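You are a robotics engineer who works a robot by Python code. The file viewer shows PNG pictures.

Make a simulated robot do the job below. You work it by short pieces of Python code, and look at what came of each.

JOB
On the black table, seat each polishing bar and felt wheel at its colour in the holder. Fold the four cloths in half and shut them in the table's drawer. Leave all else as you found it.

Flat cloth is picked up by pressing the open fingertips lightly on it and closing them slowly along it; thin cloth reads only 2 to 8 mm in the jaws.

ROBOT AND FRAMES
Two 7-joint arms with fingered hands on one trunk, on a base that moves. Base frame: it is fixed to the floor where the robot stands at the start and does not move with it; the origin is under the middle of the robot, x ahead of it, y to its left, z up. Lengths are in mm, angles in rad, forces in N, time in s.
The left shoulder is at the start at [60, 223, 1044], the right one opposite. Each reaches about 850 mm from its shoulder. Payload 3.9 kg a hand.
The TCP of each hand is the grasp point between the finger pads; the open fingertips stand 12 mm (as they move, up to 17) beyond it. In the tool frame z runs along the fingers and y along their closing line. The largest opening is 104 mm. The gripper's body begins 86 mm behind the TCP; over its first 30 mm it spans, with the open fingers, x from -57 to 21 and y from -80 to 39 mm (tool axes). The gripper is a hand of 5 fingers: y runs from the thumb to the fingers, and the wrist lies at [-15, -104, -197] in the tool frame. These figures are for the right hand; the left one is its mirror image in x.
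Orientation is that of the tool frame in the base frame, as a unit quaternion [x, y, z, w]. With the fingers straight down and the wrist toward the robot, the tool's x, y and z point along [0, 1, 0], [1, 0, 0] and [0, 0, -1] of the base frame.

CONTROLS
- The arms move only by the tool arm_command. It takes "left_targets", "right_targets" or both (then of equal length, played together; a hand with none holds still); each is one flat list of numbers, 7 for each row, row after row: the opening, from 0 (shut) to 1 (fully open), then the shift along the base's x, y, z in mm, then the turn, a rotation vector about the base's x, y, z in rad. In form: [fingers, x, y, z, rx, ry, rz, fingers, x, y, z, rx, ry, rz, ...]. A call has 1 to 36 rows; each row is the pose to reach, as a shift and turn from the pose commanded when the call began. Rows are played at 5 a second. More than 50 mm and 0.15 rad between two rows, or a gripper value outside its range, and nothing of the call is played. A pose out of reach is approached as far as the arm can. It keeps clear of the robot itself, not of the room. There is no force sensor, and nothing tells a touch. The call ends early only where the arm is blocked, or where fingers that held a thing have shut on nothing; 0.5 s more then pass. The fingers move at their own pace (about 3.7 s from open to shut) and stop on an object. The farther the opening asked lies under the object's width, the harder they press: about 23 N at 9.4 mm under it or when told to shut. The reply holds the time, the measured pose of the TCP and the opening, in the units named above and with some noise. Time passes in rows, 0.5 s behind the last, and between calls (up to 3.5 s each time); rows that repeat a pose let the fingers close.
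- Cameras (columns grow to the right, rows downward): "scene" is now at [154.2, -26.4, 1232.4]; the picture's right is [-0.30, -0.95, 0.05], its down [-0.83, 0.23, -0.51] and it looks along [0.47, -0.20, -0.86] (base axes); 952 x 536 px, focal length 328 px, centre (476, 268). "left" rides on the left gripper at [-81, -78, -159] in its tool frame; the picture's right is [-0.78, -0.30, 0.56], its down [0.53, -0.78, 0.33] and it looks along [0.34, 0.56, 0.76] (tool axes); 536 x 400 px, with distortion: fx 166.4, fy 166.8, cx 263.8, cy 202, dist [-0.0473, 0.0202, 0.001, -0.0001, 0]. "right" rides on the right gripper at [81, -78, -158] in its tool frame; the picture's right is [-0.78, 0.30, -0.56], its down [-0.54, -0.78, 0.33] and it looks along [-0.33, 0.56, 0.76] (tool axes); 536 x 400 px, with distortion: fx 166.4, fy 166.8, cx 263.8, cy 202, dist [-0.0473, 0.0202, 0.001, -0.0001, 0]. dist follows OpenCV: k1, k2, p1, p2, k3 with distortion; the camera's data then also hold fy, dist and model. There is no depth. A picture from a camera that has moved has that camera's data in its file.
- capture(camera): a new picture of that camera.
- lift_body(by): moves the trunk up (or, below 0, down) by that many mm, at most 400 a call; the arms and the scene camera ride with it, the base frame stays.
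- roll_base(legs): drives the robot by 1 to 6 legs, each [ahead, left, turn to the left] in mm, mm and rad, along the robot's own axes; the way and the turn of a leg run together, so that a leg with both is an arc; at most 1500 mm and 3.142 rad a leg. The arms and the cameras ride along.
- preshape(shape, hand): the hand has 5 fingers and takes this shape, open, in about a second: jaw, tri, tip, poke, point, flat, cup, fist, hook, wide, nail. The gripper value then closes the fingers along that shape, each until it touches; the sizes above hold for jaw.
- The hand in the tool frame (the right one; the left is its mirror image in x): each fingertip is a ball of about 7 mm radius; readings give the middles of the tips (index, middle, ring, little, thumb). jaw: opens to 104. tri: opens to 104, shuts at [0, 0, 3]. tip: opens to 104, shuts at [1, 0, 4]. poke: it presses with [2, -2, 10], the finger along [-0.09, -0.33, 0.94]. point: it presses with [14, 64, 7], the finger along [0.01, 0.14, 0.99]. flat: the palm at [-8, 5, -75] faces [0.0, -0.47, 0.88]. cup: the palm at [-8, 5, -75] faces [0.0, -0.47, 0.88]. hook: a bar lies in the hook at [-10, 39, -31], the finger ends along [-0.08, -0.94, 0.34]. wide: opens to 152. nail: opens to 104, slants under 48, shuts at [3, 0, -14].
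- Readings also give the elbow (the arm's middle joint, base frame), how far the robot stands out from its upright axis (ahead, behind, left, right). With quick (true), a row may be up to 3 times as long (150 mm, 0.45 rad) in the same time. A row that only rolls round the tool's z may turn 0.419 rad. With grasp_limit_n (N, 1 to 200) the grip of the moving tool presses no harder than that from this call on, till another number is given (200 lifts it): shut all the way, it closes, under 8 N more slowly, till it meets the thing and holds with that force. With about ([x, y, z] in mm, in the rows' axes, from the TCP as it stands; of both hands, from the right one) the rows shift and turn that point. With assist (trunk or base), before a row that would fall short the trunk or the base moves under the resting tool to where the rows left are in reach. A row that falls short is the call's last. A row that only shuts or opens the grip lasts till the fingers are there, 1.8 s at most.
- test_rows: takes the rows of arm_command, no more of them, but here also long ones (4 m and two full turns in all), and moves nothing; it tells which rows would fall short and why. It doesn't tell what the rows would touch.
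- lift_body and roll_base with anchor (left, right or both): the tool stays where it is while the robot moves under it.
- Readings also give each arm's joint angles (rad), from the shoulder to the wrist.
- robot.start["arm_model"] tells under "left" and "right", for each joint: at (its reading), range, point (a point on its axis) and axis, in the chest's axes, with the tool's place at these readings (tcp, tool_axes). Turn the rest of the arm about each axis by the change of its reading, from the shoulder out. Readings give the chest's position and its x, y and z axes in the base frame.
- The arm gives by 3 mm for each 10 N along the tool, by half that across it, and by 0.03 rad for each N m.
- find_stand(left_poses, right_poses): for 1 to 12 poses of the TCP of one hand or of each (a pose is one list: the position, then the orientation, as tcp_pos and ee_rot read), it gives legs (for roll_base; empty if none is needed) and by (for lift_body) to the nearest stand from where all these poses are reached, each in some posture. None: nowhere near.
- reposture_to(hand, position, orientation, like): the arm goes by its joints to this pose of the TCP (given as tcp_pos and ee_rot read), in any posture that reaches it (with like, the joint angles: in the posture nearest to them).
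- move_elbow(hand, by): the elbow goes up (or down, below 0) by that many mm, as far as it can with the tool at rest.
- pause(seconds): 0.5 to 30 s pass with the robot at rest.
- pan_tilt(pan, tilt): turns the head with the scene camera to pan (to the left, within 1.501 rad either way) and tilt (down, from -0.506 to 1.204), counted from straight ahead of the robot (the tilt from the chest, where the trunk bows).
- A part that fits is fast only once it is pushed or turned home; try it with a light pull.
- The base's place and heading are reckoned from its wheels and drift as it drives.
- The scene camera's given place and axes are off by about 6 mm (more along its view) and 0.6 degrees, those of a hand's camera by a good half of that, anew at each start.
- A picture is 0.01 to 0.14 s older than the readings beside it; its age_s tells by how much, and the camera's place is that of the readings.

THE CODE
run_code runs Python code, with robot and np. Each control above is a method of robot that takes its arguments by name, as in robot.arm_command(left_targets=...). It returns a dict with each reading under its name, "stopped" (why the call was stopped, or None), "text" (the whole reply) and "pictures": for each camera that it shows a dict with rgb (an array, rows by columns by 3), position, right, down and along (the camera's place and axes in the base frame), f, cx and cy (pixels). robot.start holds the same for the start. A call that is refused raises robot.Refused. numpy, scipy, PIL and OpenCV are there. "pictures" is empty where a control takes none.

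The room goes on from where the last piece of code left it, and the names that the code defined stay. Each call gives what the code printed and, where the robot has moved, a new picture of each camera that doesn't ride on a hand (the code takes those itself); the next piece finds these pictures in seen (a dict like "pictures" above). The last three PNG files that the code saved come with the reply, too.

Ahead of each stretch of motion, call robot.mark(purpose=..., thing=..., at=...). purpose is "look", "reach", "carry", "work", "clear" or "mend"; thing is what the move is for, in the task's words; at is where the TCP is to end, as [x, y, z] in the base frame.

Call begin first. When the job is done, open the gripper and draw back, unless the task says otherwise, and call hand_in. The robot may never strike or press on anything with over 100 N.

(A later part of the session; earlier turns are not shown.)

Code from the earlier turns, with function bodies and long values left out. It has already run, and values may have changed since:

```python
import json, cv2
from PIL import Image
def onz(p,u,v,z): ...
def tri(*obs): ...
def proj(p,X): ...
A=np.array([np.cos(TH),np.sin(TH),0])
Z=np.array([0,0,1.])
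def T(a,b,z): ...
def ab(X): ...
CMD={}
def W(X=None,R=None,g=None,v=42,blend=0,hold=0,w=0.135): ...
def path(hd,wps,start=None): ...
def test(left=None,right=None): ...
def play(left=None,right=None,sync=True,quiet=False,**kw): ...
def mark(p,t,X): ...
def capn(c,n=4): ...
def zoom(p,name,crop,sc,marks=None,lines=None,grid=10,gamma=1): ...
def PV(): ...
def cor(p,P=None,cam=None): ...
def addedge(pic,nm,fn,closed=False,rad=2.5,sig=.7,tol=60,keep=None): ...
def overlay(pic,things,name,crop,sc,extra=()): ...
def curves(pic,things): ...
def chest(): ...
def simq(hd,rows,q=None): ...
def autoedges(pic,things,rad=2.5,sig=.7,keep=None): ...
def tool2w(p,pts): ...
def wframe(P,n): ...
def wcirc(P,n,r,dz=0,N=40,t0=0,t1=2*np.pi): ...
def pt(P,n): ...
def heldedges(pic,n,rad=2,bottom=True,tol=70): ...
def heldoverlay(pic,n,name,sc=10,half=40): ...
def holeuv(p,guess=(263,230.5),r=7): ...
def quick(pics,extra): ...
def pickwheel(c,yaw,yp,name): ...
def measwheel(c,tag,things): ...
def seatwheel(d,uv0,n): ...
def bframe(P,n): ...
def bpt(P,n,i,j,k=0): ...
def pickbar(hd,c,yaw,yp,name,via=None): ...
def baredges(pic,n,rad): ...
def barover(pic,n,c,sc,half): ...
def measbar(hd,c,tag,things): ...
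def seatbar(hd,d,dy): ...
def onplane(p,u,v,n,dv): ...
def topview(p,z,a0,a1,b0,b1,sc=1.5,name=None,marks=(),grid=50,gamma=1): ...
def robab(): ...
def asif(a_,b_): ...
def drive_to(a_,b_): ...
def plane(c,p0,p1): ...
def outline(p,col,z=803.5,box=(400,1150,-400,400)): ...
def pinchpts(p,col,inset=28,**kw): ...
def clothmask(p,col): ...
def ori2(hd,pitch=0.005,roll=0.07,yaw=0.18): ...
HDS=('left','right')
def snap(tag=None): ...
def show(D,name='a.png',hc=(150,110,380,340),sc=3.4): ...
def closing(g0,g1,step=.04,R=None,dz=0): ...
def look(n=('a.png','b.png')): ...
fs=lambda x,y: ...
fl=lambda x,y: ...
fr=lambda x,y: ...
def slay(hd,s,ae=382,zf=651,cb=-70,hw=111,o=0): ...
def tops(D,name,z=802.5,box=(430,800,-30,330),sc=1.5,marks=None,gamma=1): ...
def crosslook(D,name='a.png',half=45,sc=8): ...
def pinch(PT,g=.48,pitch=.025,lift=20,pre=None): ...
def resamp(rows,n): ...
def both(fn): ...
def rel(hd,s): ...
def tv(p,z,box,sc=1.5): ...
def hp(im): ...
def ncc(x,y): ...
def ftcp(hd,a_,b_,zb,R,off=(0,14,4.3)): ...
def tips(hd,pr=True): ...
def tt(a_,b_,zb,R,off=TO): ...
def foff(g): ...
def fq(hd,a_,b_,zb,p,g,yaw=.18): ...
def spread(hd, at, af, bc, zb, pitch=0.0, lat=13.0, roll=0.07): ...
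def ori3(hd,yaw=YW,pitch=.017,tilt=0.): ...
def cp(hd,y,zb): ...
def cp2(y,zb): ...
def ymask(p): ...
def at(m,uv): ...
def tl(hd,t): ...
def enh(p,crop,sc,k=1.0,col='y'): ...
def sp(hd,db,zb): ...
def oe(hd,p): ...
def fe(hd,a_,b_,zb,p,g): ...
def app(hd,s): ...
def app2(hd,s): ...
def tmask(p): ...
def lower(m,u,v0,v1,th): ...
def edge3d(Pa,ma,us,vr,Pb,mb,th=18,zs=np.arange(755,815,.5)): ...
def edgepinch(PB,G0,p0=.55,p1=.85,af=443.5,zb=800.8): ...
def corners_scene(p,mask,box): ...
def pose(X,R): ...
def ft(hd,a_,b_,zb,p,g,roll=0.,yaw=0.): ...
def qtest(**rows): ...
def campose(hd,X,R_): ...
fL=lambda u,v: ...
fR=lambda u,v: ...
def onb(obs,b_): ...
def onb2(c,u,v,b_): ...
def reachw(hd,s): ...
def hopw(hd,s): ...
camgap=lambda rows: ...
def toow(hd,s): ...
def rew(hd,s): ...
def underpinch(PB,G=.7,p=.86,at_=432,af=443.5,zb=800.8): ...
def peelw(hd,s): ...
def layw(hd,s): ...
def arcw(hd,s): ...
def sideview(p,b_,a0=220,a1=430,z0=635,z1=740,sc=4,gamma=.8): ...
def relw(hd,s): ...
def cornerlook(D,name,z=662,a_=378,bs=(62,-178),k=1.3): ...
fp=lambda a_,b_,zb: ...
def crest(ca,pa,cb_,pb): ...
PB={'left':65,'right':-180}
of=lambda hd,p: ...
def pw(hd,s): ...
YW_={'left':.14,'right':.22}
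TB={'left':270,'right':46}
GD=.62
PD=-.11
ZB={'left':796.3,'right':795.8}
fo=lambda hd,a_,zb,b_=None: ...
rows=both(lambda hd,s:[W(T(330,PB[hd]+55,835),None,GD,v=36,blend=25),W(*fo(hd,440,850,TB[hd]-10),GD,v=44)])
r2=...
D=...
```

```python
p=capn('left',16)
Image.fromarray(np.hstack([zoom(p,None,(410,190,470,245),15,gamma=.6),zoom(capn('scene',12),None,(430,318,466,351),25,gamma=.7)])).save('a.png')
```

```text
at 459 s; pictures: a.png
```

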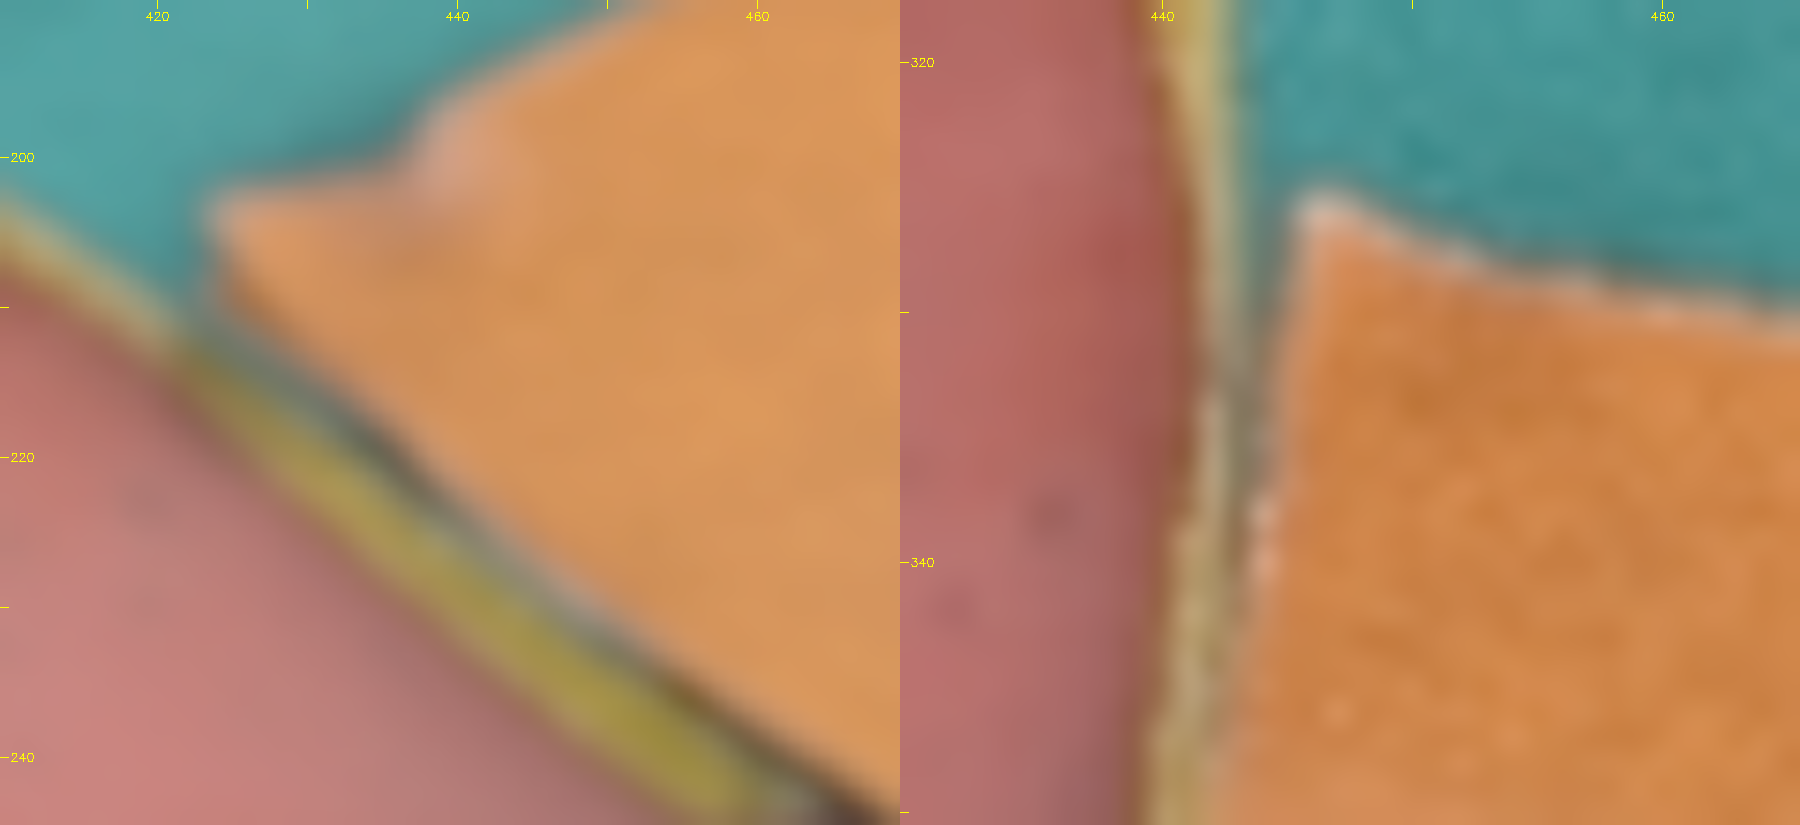

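```python
n=max(map(len,r2.values()));r2={hd:resamp(r2[hd],n) for hd in HDS}
r=play(**r2,sync=False)
if not r['stopped']:
    PE={'left':270,'right':45}
    rows=both(lambda hd,s:[W(fo(hd,605,ZB[hd])[0],v=7,blend=4),W(fo(hd,475,ZB[hd],PE[hd])[0],v=11,blend=4),W(fo(hd,450,ZB[hd],PE[hd])[0],v=6)])
    if 'every row' in test(**rows):
        mark('carry','pink cloth',rows['left'][-1][0])
        r=play(**rows,sync=False)
D=snap()
tops(D,'a.png',z=802.5,box=(400,740,-10,330),sc=1.8,marks=[p_[:2] for hd in HDS for p_ in tips(hd)])
```

```text
left: abz [588.4 276.4 816. ] yaw -0.138 zaxis [-0.099 -0.001 -0.995] gap 61.9 q [1.307, 0.527, -1.133, 0.901, 1.096, -1.035, 0.187] elbow [ 211.8  376.5 1029. ] t 460.9
   meas-cmd [1.7 0.9 4.9] 0.0113
right: abz [589.4  39.5 815.3] yaw 0.217 zaxis [-0.101  0.001 -0.995] gap 61.6 q [1.435, -0.131, -1.363, 0.485, 1.038, -0.979, 0.482] elbow [ 254.1 -156.6 1054. ] t 460.9
   meas-cmd [2.1 2.1 4.7] 0.0098
19 rows: every row is in reach
left fingertips at the last pose, as now bent (base frame): [[484.0, 188.0, 803.0], [489.0, 204.0, 804.0], [457.0, 231.0, 867.0], [460.0, 242.0, 873.0], [412.0, 218.0, 812.0]]
right fingertips at the last pose, as now bent (base frame): [[450.0, -18.0, 803.0], [451.0, -36.0, 803.0], [414.0, -56.0, 865.0], [414.0, -67.0, 872.0], [373.0, -32.0, 812.0]]
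left: abz [416.2 276.1 815.9] yaw -0.141 zaxis [-0.092 -0.002 -0.996] gap 64.1 q [1.079, 1.016, -1.133, 1.834, 0.944, -1.126, 0.679] elbow [  96.4  495.6 1025. ] t 465.3
   meas-cmd [4.4 0.6 4.8] 0.0182
right: abz [415.8  37.9 814.7] yaw 0.220 zaxis [-0.098  0.001 -0.995] gap 62.3 q [1.361, 0.281, -1.506, 1.618, 0.789, -1.319, 1.192] elbow [ 246.3 -290.5 1029. ] t 465.3
   meas-cmd [3.4 1.5 4.1] 0.0119
left tool [[-8.7, 39.0, 4.8], [8.5, 37.6, 3.7], [0.0, -39.5, 3.1]] abz [[453.0, 262.0, 807.7], [454.1, 279.3, 808.7], [377.0, 281.6, 816.4]] err [4.4 0.6 4.8]
right tool [[8.3, 39.0, 3.9], [-8.6, 38.6, 3.7], [-0.6, -39.8, 3.2]] abz [[451.5, 54.5, 807.3], [454.8, 37.9, 807.1], [376.9, 28.7, 815.3]] err [3.4 1.5 4.1]
at 465 s; pictures: scene, a.png
```

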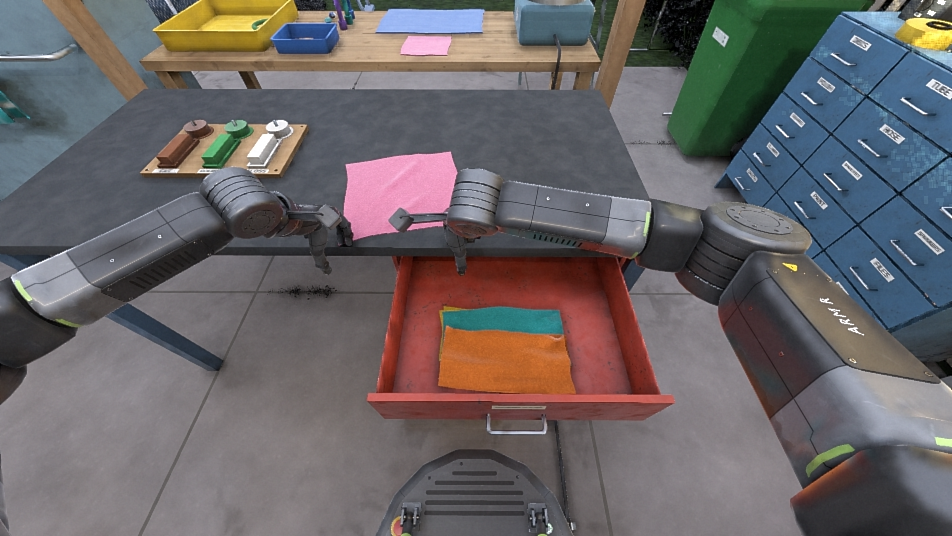

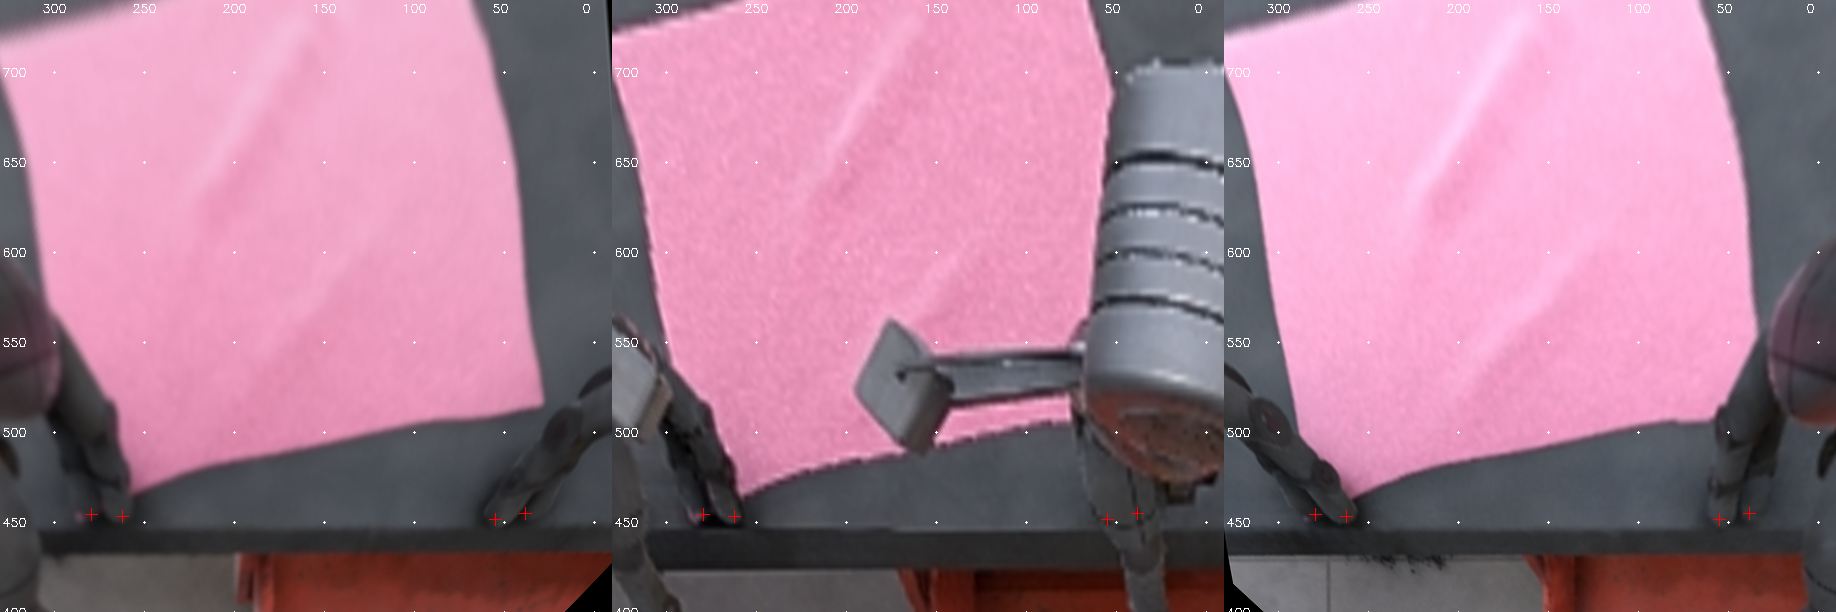

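```python
P0={'left':(494,272),'right':(547,56)};P1={'left':(461,270),'right':(461,47)}
rows=both(lambda hd,s:[W(CMD[hd][0]+Z*18+A*4,v=15,blend=6),W(fo(hd,P0[hd][0],815,P0[hd][1])[0],v=34,blend=6),W(fo(hd,P0[hd][0],ZB[hd],P0[hd][1])[0],v=7)])
r2=both(lambda hd,s:[W(fo(hd,P0[hd][0],ZB[hd],P0[hd][1])[0])])
r2={hd:[(fo(hd,P0[hd][0]+(P1[hd][0]-P0[hd][0])*t,ZB[hd],P0[hd][1]+(P1[hd][1]-P0[hd][1])*t)[0],rows[hd][-1][1],GD) for t in np.arange(1,14)/13] for hd in HDS}
rows={hd:rows[hd]+r2[hd] for hd in HDS};print(camgap(rows))
if 'every row' in test(**rows):
    mark('mend','pink cloth',rows['left'][-1][0])
    r=play(**rows,sync=False)
D=snap()
tops(D,'a.png',z=802.5,box=(390,740,-10,330),sc=1.8,marks=[p_[:2] for hd in HDS for p_ in tips(hd)])
```

```text
104.17830604939773
20 rows: every row is in reach
left fingertips at the last pose, as now bent (base frame): [[495.0, 185.0, 803.0], [501.0, 202.0, 803.0], [468.0, 230.0, 867.0], [471.0, 240.0, 873.0], [423.0, 217.0, 812.0]]
right fingertips at the last pose, as now bent (base frame): [[462.0, -18.0, 802.0], [463.0, -36.0, 802.0], [425.0, -56.0, 865.0], [425.0, -67.0, 872.0], [385.0, -32.0, 812.0]]
left: abz [426.2 276.5 815.6] yaw -0.135 zaxis [-0.093 -0.004 -0.996] gap 64.4 q [1.096, 0.993, -1.14, 1.791, 0.955, -1.124, 0.663] elbow [ 103.3  490.7 1024. ] t 469.8
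   meas-cmd [3.4 1.  4.5] 0.0179
right: abz [427.6  40.3 815.3] yaw 0.220 zaxis [-0.091  0.001 -0.996] gap 63.4 q [1.379, 0.265, -1.517, 1.571, 0.803, -1.29, 1.175] elbow [ 249.5 -285.  1033. ] t 469.8
   meas-cmd [4.3 1.9 4.7] 0.0191
left tool [[-8.5, 39.9, 4.1], [9.5, 39.6, 3.1], [0.0, -39.5, 3.1]] abz [[464.0, 262.7, 808.0], [466.2, 280.6, 808.7], [386.9, 281.8, 816.1]] err [3.4 1.  4.5]
right tool [[8.3, 39.0, 3.9], [-7.2, 41.7, 4.1], [-0.6, -39.8, 3.2]] abz [[463.4, 56.9, 808.1], [469.4, 42.4, 807.4], [388.8, 31.1, 815.6]] err [4.3 1.9 4.7]
at 470 s; pictures: scene, a.png
```

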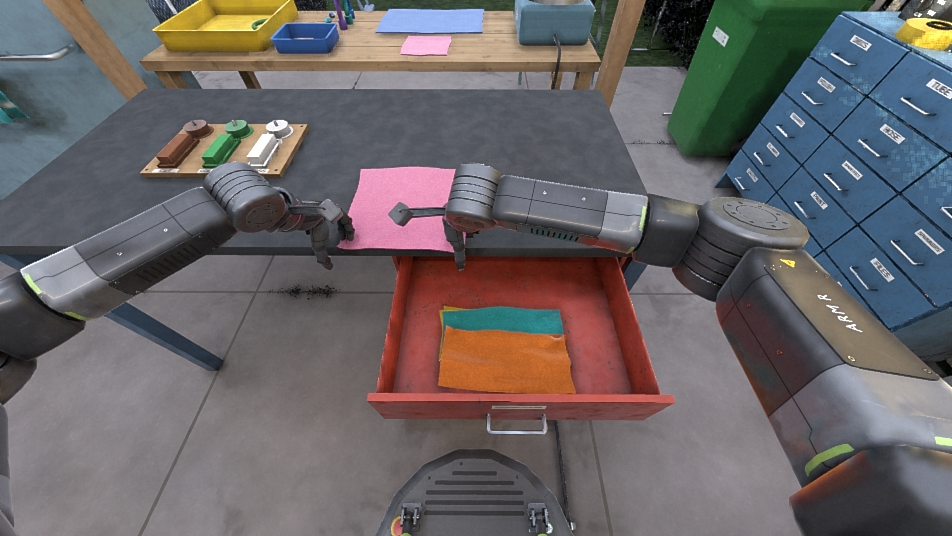

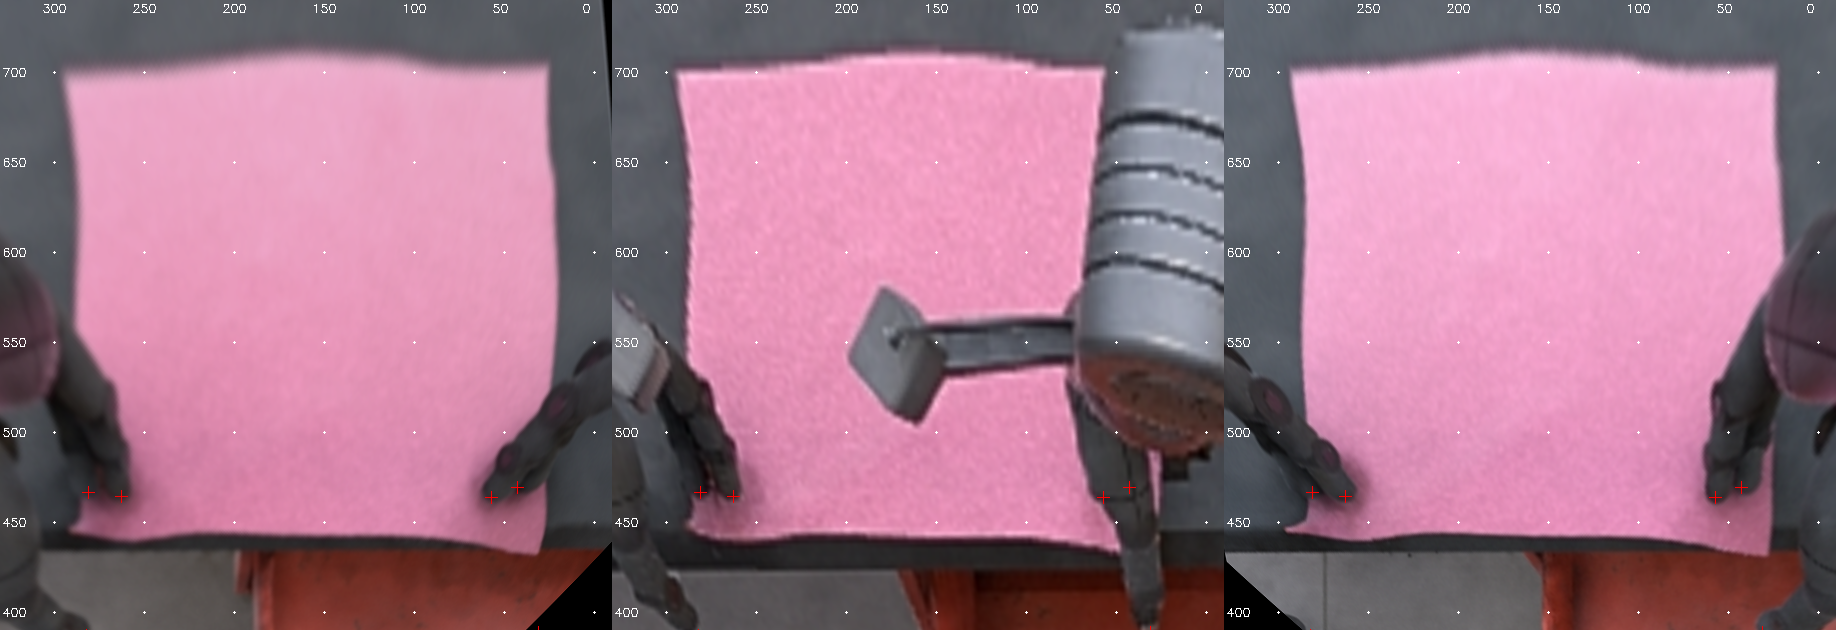

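```python
D={c:capn(c,6) for c in('left','scene','right')}
for c in D:D[c]['cam']=c
ims=[]
for c,X in(('left',T(447,278,802)),('right',T(447,278,802)),('scene',T(447,278,802)),('left',T(443,40,802)),('right',T(443,40,802)),('scene',T(443,40,802))):
    u,v=proj(cor(D[c]),X)[0];h=28 if c!='scene' else 22;u=int(np.clip(u,h,D[c]['rgb'].shape[1]-h));v=int(np.clip(v,h,D[c]['rgb'].shape[0]-h))
    ims.append(cv2.resize(zoom(D[c],None,(u-h,v-h,u+h,v+h),600/(2*h),gamma=.8),(600,600)))
Image.fromarray(np.vstack([np.hstack(ims[:3]),np.hstack(ims[3:])])).save('a.png')
```

```text
at 470 s; pictures: a.png
```

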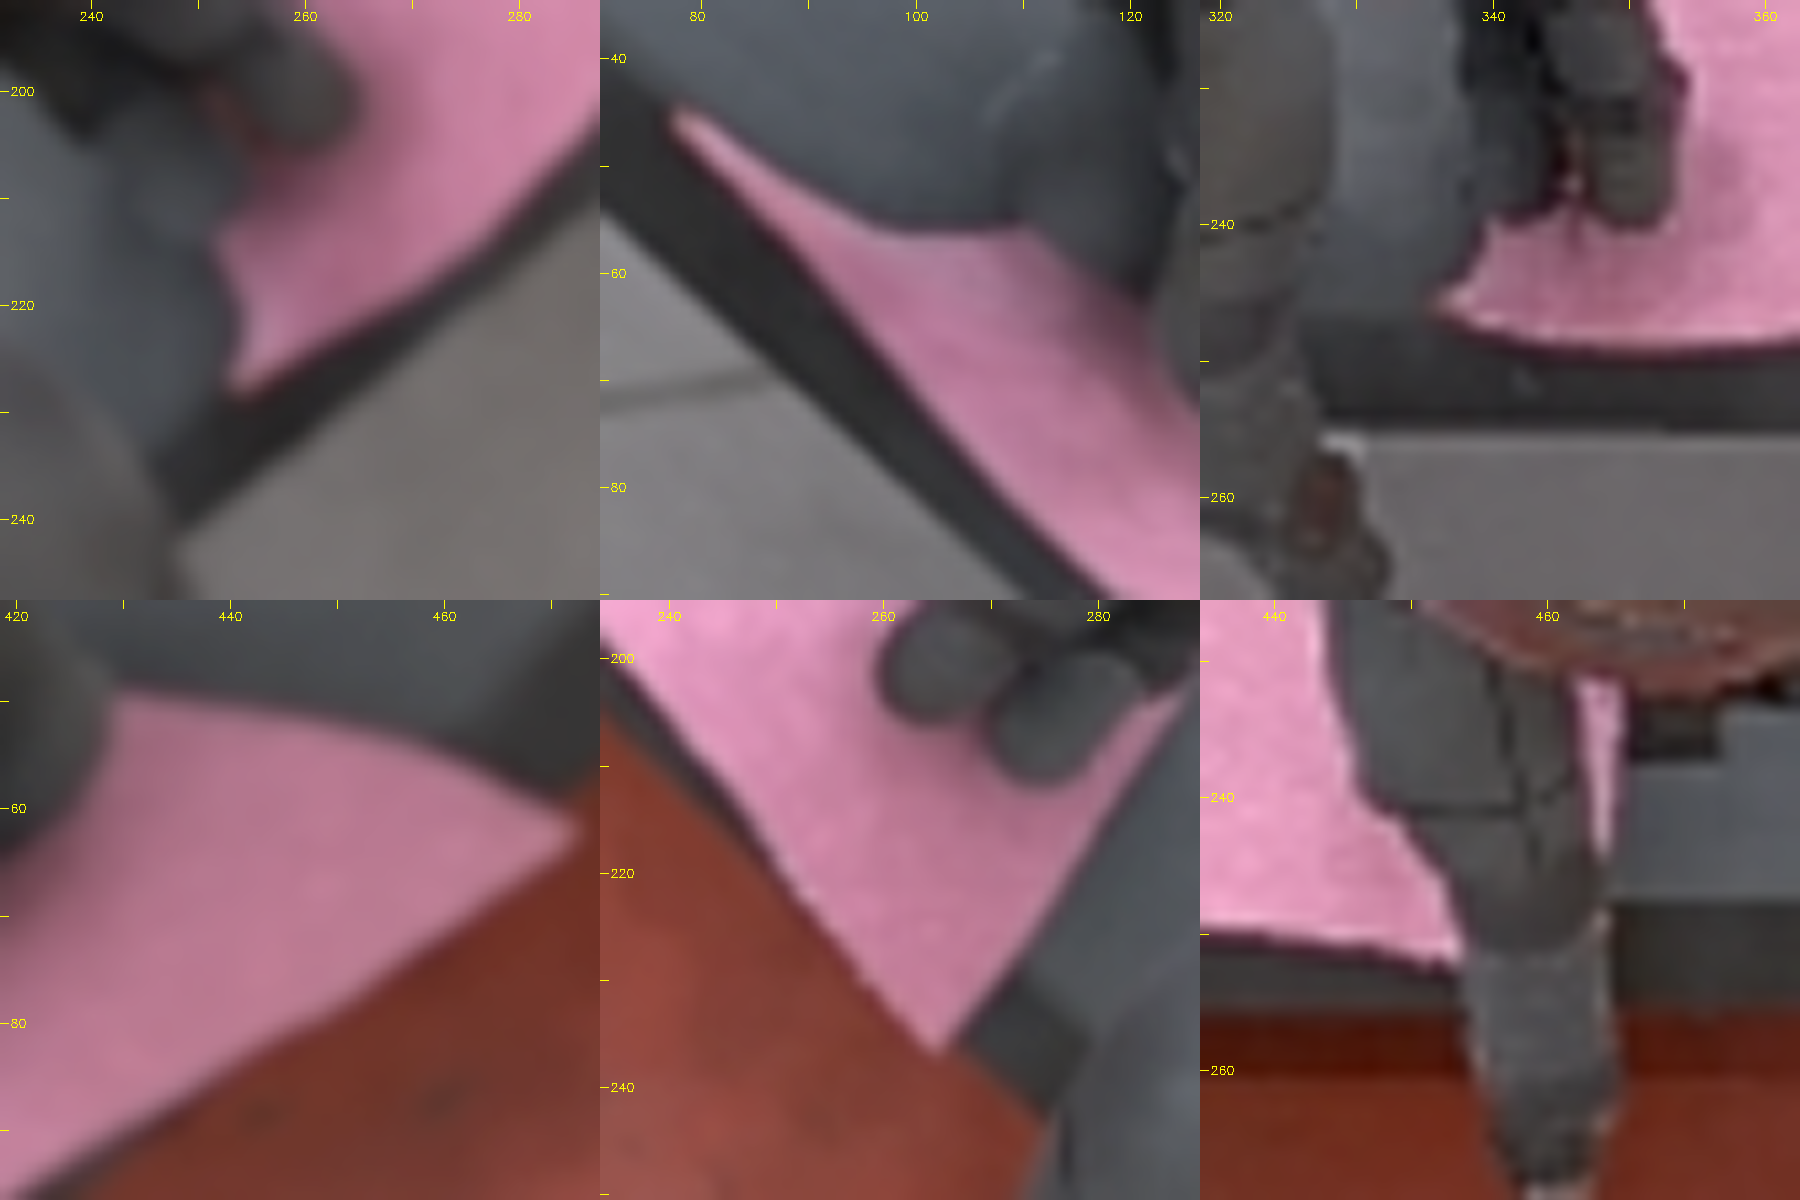

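```python
cl,cr,cs_=cor(D['left']),cor(D['right']),cor(D['scene'])
for nm,obs in(('L tip',((cl,253.3,228.7),(cr,77,44.5),(cs_,336,245.5))),('R tip',((cl,473,62),(cr,265,237)))):
    X,e=tri(*obs);print(nm,ab(X),e)
crest(cl,[(260,224),(268,220),(276,214),(284,206)],cr,[(77,46),(90,59),(100,70),(110,82),(119,90),(140,110)]) if False else None
for uv in [(260,224.5),(268,220.5),(276,214.5),(284,206)]:
    zs=np.arange(790,825,.5);Xs=np.array([onz(cl,*uv,z) for z in zs]);q=proj(cs_,Xs)
    d=q[:,1]-np.interp(q[:,0],[336,340,345,350,355,362],[246,248,249,249.3,249,248.3]);k=np.argmin(abs(d));print(uv,ab(Xs[k]))
print('table edge',ab(onz(cs_,328,246.5,800.5)),ab(onz(cs_,474,247.5,800.5)))
```

```text
L tip [439.6 285.4 813.1] [2.1, 0.3, 2.0]
R tip [434.8  25.  796. ] [0.3, 0.3]
(260, 224.5) [442.5 281.  803.5]
(268, 220.5) [440.6 269.8 801.5]
(276, 214.5) [440.2 256.9 801. ]
(284, 206) [442.7 242.8 800. ]
table edge [447.6 306.2 800.5] [447.4   6.8 800.5]
at 470 s; pictures: none, as the robot has not moved
```

```python
P2={'left':(448,270),'right':(452,47)}
rows=both(lambda hd,s:[W(fo(hd,P2[hd][0],ZB[hd],P2[hd][1])[0],v=5)])
mark('carry','pink cloth',rows['left'][-1][0])
r=play(**rows,sync=False)
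D={c:capn(c,3) for c in('left','scene','right')}
for c in D:D[c]['cam']=c
tops(D,'a.png',z=801,box=(400,520,-10,330),sc=1.8,marks=[p_[:2] for hd in HDS for p_ in tips(hd)])
ims=[]
for c,X in(('left',T(440,278,802)),('right',T(440,278,802)),('scene',T(440,278,802)),('left',T(436,40,802)),('right',T(436,40,802)),('scene',T(436,40,802))):
    u,v=proj(cor(D[c]),X)[0];h=28 if c!='scene' else 22;u=int(np.clip(u,h,D[c]['rgb'].shape[1]-h));v=int(np.clip(v,h,D[c]['rgb'].shape[0]-h))
    ims.append(cv2.resize(zoom(D[c],None,(u-h,v-h,u+h,v+h),600/(2*h),gamma=.8),(600,600)))
Image.fromarray(np.vstack([np.hstack(ims[:3]),np.hstack(ims[3:])])).save('b.png')
```

```text
left: abz [414.9 277.4 816.7] yaw -0.138 zaxis [-0.086  0.    -0.996] gap 68.0 q [1.08, 1.025, -1.136, 1.845, 0.939, -1.126, 0.689] elbow [  94.3  496.3 1026. ] t 471.1
   meas-cmd [5.1 1.9 5.6] 0.0238
right: abz [419.8  40.7 815.8] yaw 0.219 zaxis [-0.09   0.003 -0.996] gap 62.6 q [1.374, 0.274, -1.517, 1.607, 0.791, -1.306, 1.197] elbow [ 248.  -288.2 1032. ] t 471.1
   meas-cmd [5.4 2.2 5.2] 0.0205
left tool [[-7.8, 39.6, 3.1], [8.5, 46.9, 3.5], [0.0, -39.5, 3.1]] abz [[452.6, 264.3, 810.3], [462.0, 279.4, 809.1], [375.6, 282.8, 817.0]] err [5.1 1.9 5.6]
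right tool [[8.3, 39.0, 3.9], [-8.4, 38.9, 4.1], [-0.6, -39.8, 3.2]] abz [[455.6, 57.2, 808.7], [459.0, 40.9, 808.1], [380.9, 31.5, 816.1]] err [5.4 2.2 5.2]
at 473 s; pictures: scene, a.png, b.png
```

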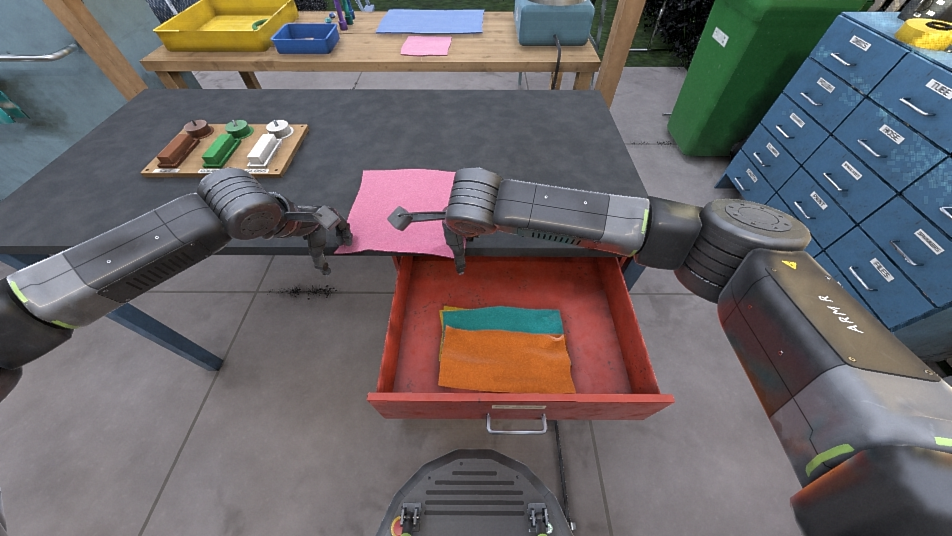

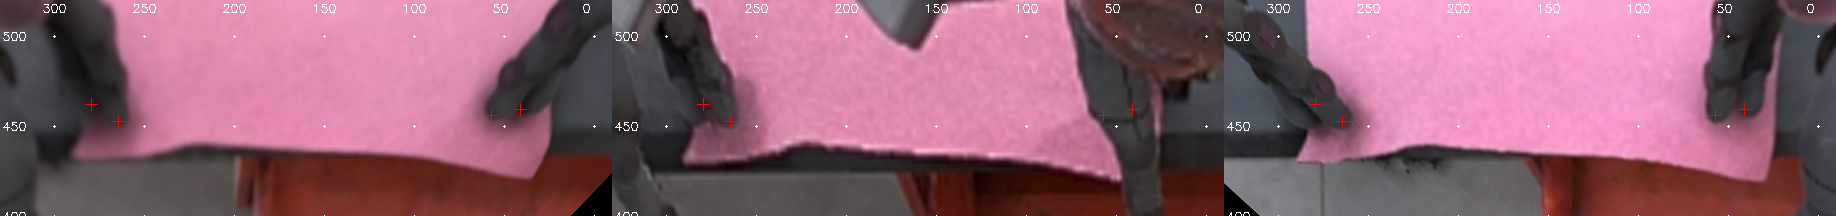

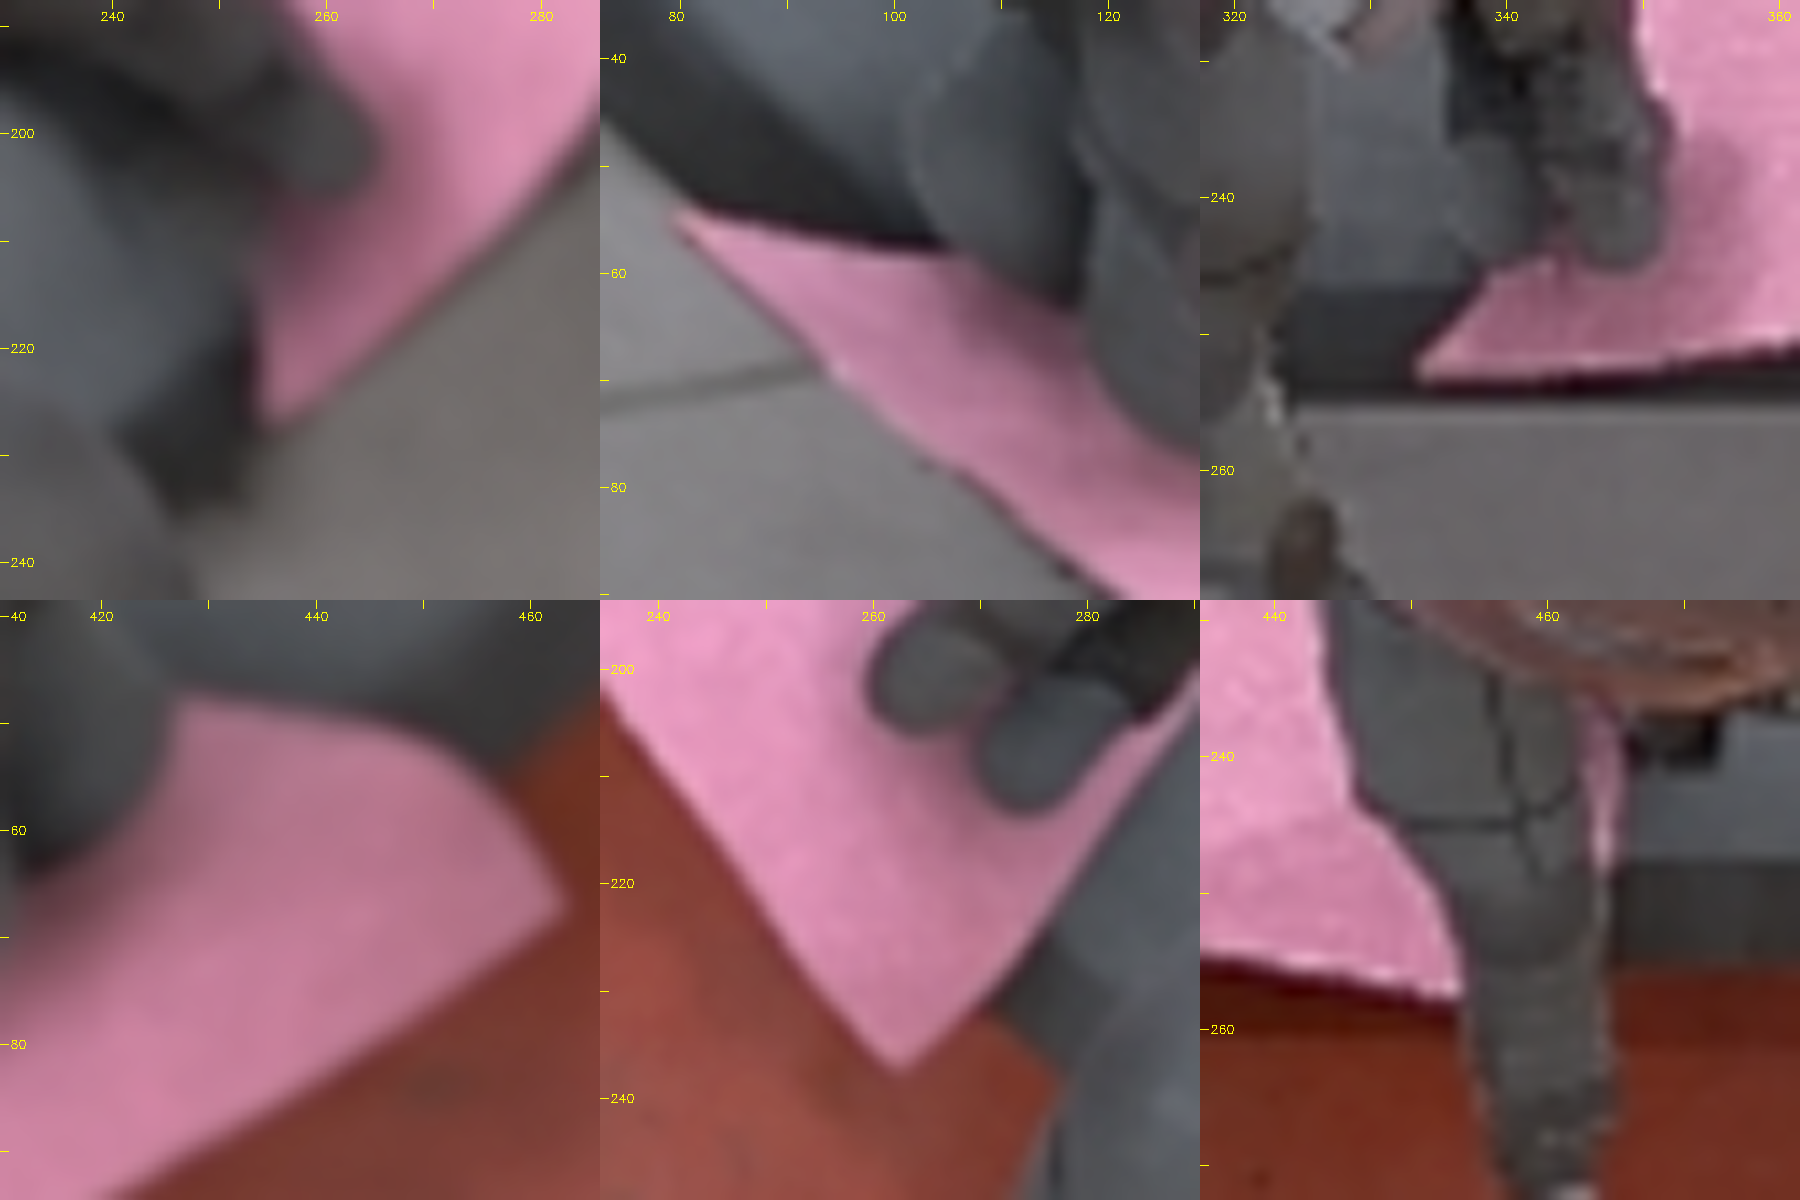

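```python
cl,cr,cs_=cor(D['left']),cor(D['right']),cor(D['scene'])
for nm,obs in(('L tip',((cl,254.5,228.3),(cr,79,54.3),(cs_,333.3,253.3))),('R tip',((cl,463.5,67.5),(cr,262.3,238)))):
    X,e=tri(*obs);print(nm,ab(X),e)
def match(ca,pa,cb_,pb,zs=np.arange(780,825,.5)):
    pb=np.array(pb,float)
    for uv in pa:
        Xs=np.array([onz(ca,*uv,z) for z in zs]);q=proj(cb_,Xs)
        d=q[:,1]-np.interp(q[:,0],*pb[np.argsort(pb[:,0])].T);k=np.argmin(abs(d));print(uv,ab(Xs[k]))
match(cl,[(262,223),(270,215.5),(278,207)],cs_,[(333,253.5),(342,253.3),(350,252.3),(358,251)])
match(cl,[(450,76),(440,82),(430,88.5)],cs_,[(435,254.5),(445,256),(453.5,257.8),(460,259)])
```

```text
L tip [432.3 292.9 798. ] [0.8, 0.4, 0.8]
R tip [424.7  25.  790.1] [0.7, 0.7]
(262, 223) [433.4 281.1 795.5]
(270, 215.5) [432.8 265.3 798.5]
(278, 207) [433.2 249.6 801.5]
(450, 76) [430.7  27.6 783. ]
(440, 82) [433.9  32.6 780. ]
(430, 88.5) [435.4  41.3 780. ]
at 473 s; pictures: none, as the robot has not moved
```

```python
PB={'left':270,'right':47};AT={'left':435,'right':432};AF={'left':444.5,'right':442.5}
def underpinch2(G=.5,p=.86,zb=801.2):
    n=int(np.ceil(G/.052));pre={};post={}
    for hd in HDS:
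        fa=lambda g:max(AF[hd],AT[hd]+(14+104*g)*np.cos(p))
        X1,R1=fe(hd,fa(G),PB[hd],zb+11,p,G)
        f0=ab(CMD[hd][0]+CMD[hd][1]@np.array([0,7+52*GD,3.6]))
        w=[W(CMD[hd][0]+Z*16+A*4,None,GD,v=16,blend=3)]
        for t in(.33,.66,1):
            w.append(W(*fe(hd,f0[0]+4+(fa(G)-16-f0[0]-4)*t,PB[hd],zb+12,PD+(p-PD)*t,GD+(G-GD)*t),GD+(G-GD)*t,v=25,blend=4,w=.14))
        pre[hd]=path(hd,w+[W(X1,R1,G,v=9)])
        rw=[]
        for k in range(1,n+1):
            g=G*(1-k/n);ge=max(g-.03,-.03);h=11*min(1,g/.4)
            rw.append((*fe(hd,fa(ge),PB[hd],zb+h,p,ge),g if g>.12 else 0))
        post[hd]=rw+[rw[-1]]*2
    m=max(map(len,pre.values()))
    return {hd:resamp(pre[hd],m)+post[hd] for hd in HDS}
rows=underpinch2()
for X,R_,g in rows['right']:
    print(round(g,2),'thumb',ab(X+R_@np.array([0,-8-52*g,3])),'fing',ab(X+R_@np.array([0,7+52*g,4])),'wrist',ab(X+R_@np.array([-15,-104,-197])))
print(camgap(rows));ok='every row' in test(**rows)
```

```text
0.58 thumb [380.9  30.6 826.1] fing [454.   46.9 817.4] wrist [ 341.1    1.1 1031.3]
0.58 thumb [381.5  34.2 818.7] fing [455.7  47.  819.5] wrist [ 316.3   -3.8 1015.8]
0.58 thumb [382.7  38.3 810.2] fing [456.8  47.  820.4] wrist [292.8  -6.5 995.9]
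0.54 thumb [387.5  41.1 801.9] fing [456.   46.8 820.5] wrist [271.6  -7.  972.5]
0.54 thumb [392.2  41.2 792.6] fing [457.4  47.  820.6] wrist [253.7  -6.9 945.4]
0.5 thumb [399.7  41.5 785.1] fing [456.8  46.9 819.7] wrist [239.5  -6.8 916. ]
0.5 thumb [406.4  41.5 777.9] fing [458.2  47.  820.1] wrist [229.6  -6.7 885.2]
0.5 thumb [413.9  41.6 771.5] fing [459.3  47.  820.5] wrist [223.9  -6.7 853.1]
0.5 thumb [422.6  41.6 769.3] fing [466.4  47.1 819.8] wrist [230.   -6.6 844.7]
0.5 thumb [431.6  41.6 768.8] fing [475.4  47.1 819.2] wrist [238.9  -6.6 844.1]
0.45 thumb [430.5  42.1 773.9] fing [470.9  47.2 820.4] wrist [236.2  -6.3 847.3]
0.4 thumb [430.5  42.6 777.9] fing [467.5  47.2 820.4] wrist [234.5  -6.1 849.3]
0.35 thumb [430.4  43.  780.5] fing [464.1  47.2 819. ] wrist [232.7  -5.9 849.9]
0.3 thumb [430.3  43.4 783.1] fing [460.8  47.2 817.7] wrist [231.   -5.7 850.5]
0.25 thumb [430.3  43.8 785.7] fing [457.4  47.2 816.3] wrist [229.3  -5.5 851.1]
0.2 thumb [430.2  44.2 788.2] fing [454.   47.2 814.9] wrist [227.6  -5.3 851.7]
0.15 thumb [430.2  44.6 790.8] fing [450.6  47.2 813.5] wrist [225.8  -5.1 852.3]
0 thumb [433.5  45.4 797.4] fing [443.8  46.8 808.2] wrist [224.1  -4.9 852.9]
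0 thumb [431.8  45.6 798. ] fing [442.1  47.  808.8] wrist [222.4  -4.7 853.5]
0 thumb [433.4  45.9 798.6] fing [443.8  47.2 809.4] wrist [224.1  -4.5 854.1]
0 thumb [433.4  45.9 798.6] fing [443.8  47.2 809.4] wrist [224.1  -4.5 854.1]
0 thumb [433.4  45.9 798.6] fing [443.8  47.2 809.4] wrist [224.1  -4.5 854.1]
105.66717143786585
22 rows: every row is in reach
left fingertips at the last pose, as now bent (base frame): [[502.0, 181.0, 835.0], [505.0, 199.0, 833.0], [439.0, 237.0, 837.0], [438.0, 249.0, 839.0], [453.0, 204.0, 774.0]]
right fingertips at the last pose, as now bent (base frame): [[467.0, -16.0, 834.0], [466.0, -34.0, 833.0], [392.0, -50.0, 836.0], [386.0, -61.0, 839.0], [415.0, -23.0, 774.0]]
at 473 s; pictures: scene
```

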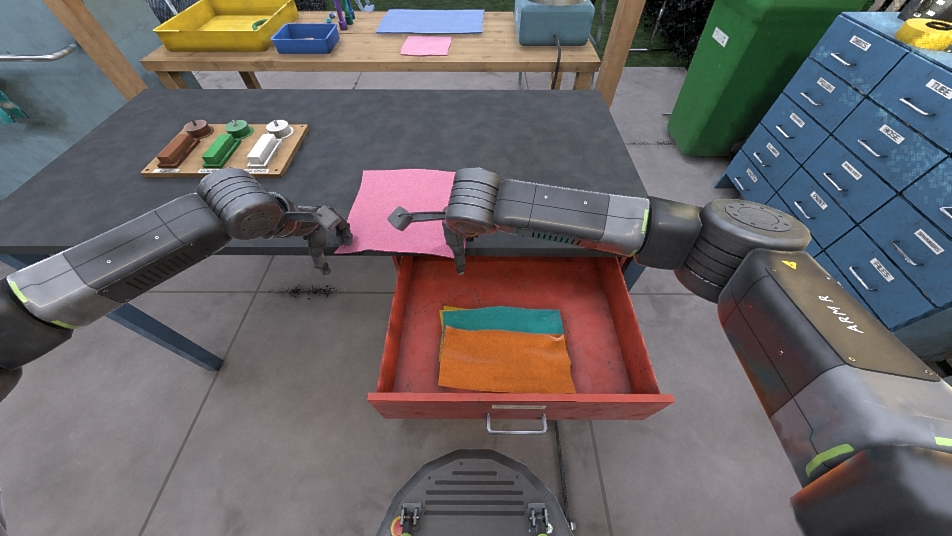

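```python
mark('reach','pink cloth',rows['left'][-1][0])
r=play(**rows,sync=False)
for hd in HDS:tips(hd)
if not r['stopped']:
    rows=both(lambda hd,s:[W(CMD[hd][0]+Z*12+A*1,v=7,blend=3),W(T(452,PB[hd]+s*.5,850),oe(hd,.72),v=16)])
    mark('carry','pink cloth',rows['left'][-1][0])
    r=play(**rows,sync=False)
D=snap()
crosslook(D,'b.png',sc=7)
Image.fromarray(np.hstack([cv2.resize(D[c]['rgb'],None,fx=1.6,fy=1.6,interpolation=cv2.INTER_CUBIC) for c in('left','right')])).save('a.png')
```

```text
left: abz [439.1 272.3 809.2] yaw -0.114 zaxis [ 0.755 -0.138 -0.641] gap 0.0 q [0.173, 0.894, -0.559, 1.883, -0.939, -0.436, 1.799] elbow [-30.8 474.1 909. ] t 477.5
   meas-cmd [0.8 1.4 2.6] 0.0088
right: abz [436.5  47.5 807.7] yaw 0.124 zaxis [ 0.748  0.138 -0.649] gap 0.0 q [1.105, 0.284, -1.806, 1.707, -0.583, -1.41, 1.869] elbow [ 210.2 -292.3  949. ] t 477.5
   meas-cmd [0.2 1.5 1.1] 0.0042
left tool [[-10.2, 5.3, 5.3], [9.1, 2.6, 5.7], [0.4, -6.7, 4.8]] abz [[444.9, 261.1, 810.2], [446.4, 280.3, 807.2], [438.5, 272.5, 801.0]] err [0.8 1.4 2.6]
right tool [[8.8, -1.5, 2.7], [-9.3, 7.4, 6.0], [-1.8, -9.3, 3.7]] abz [[436.2, 56.5, 805.1], [447.2, 39.8, 809.2], [433.6, 45.5, 798.2]] err [0.2 1.5 1.1]
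left: abz [452.5 270.6 849.9] yaw -0.108 zaxis [ 0.653 -0.138 -0.745] gap 0.0 q [0.48, 1.068, -0.792, 1.984, -0.354, -0.565, 1.499] elbow [ 11.6 506.3 969. ] t 479.9
   meas-cmd [ 0.5  0.1 -0.1] 0.002
right: abz [453.1  46.2 849.5] yaw 0.105 zaxis [ 0.652  0.137 -0.746] gap 0.0 q [1.222, 0.318, -1.71, 1.799, -0.3, -1.37, 1.749] elbow [ 226.9 -301.8  984. ] t 479.9
   meas-cmd [ 1.1 -0.3 -0.5] 0.0034
at 480 s; pictures: scene, b.png, a.png
```

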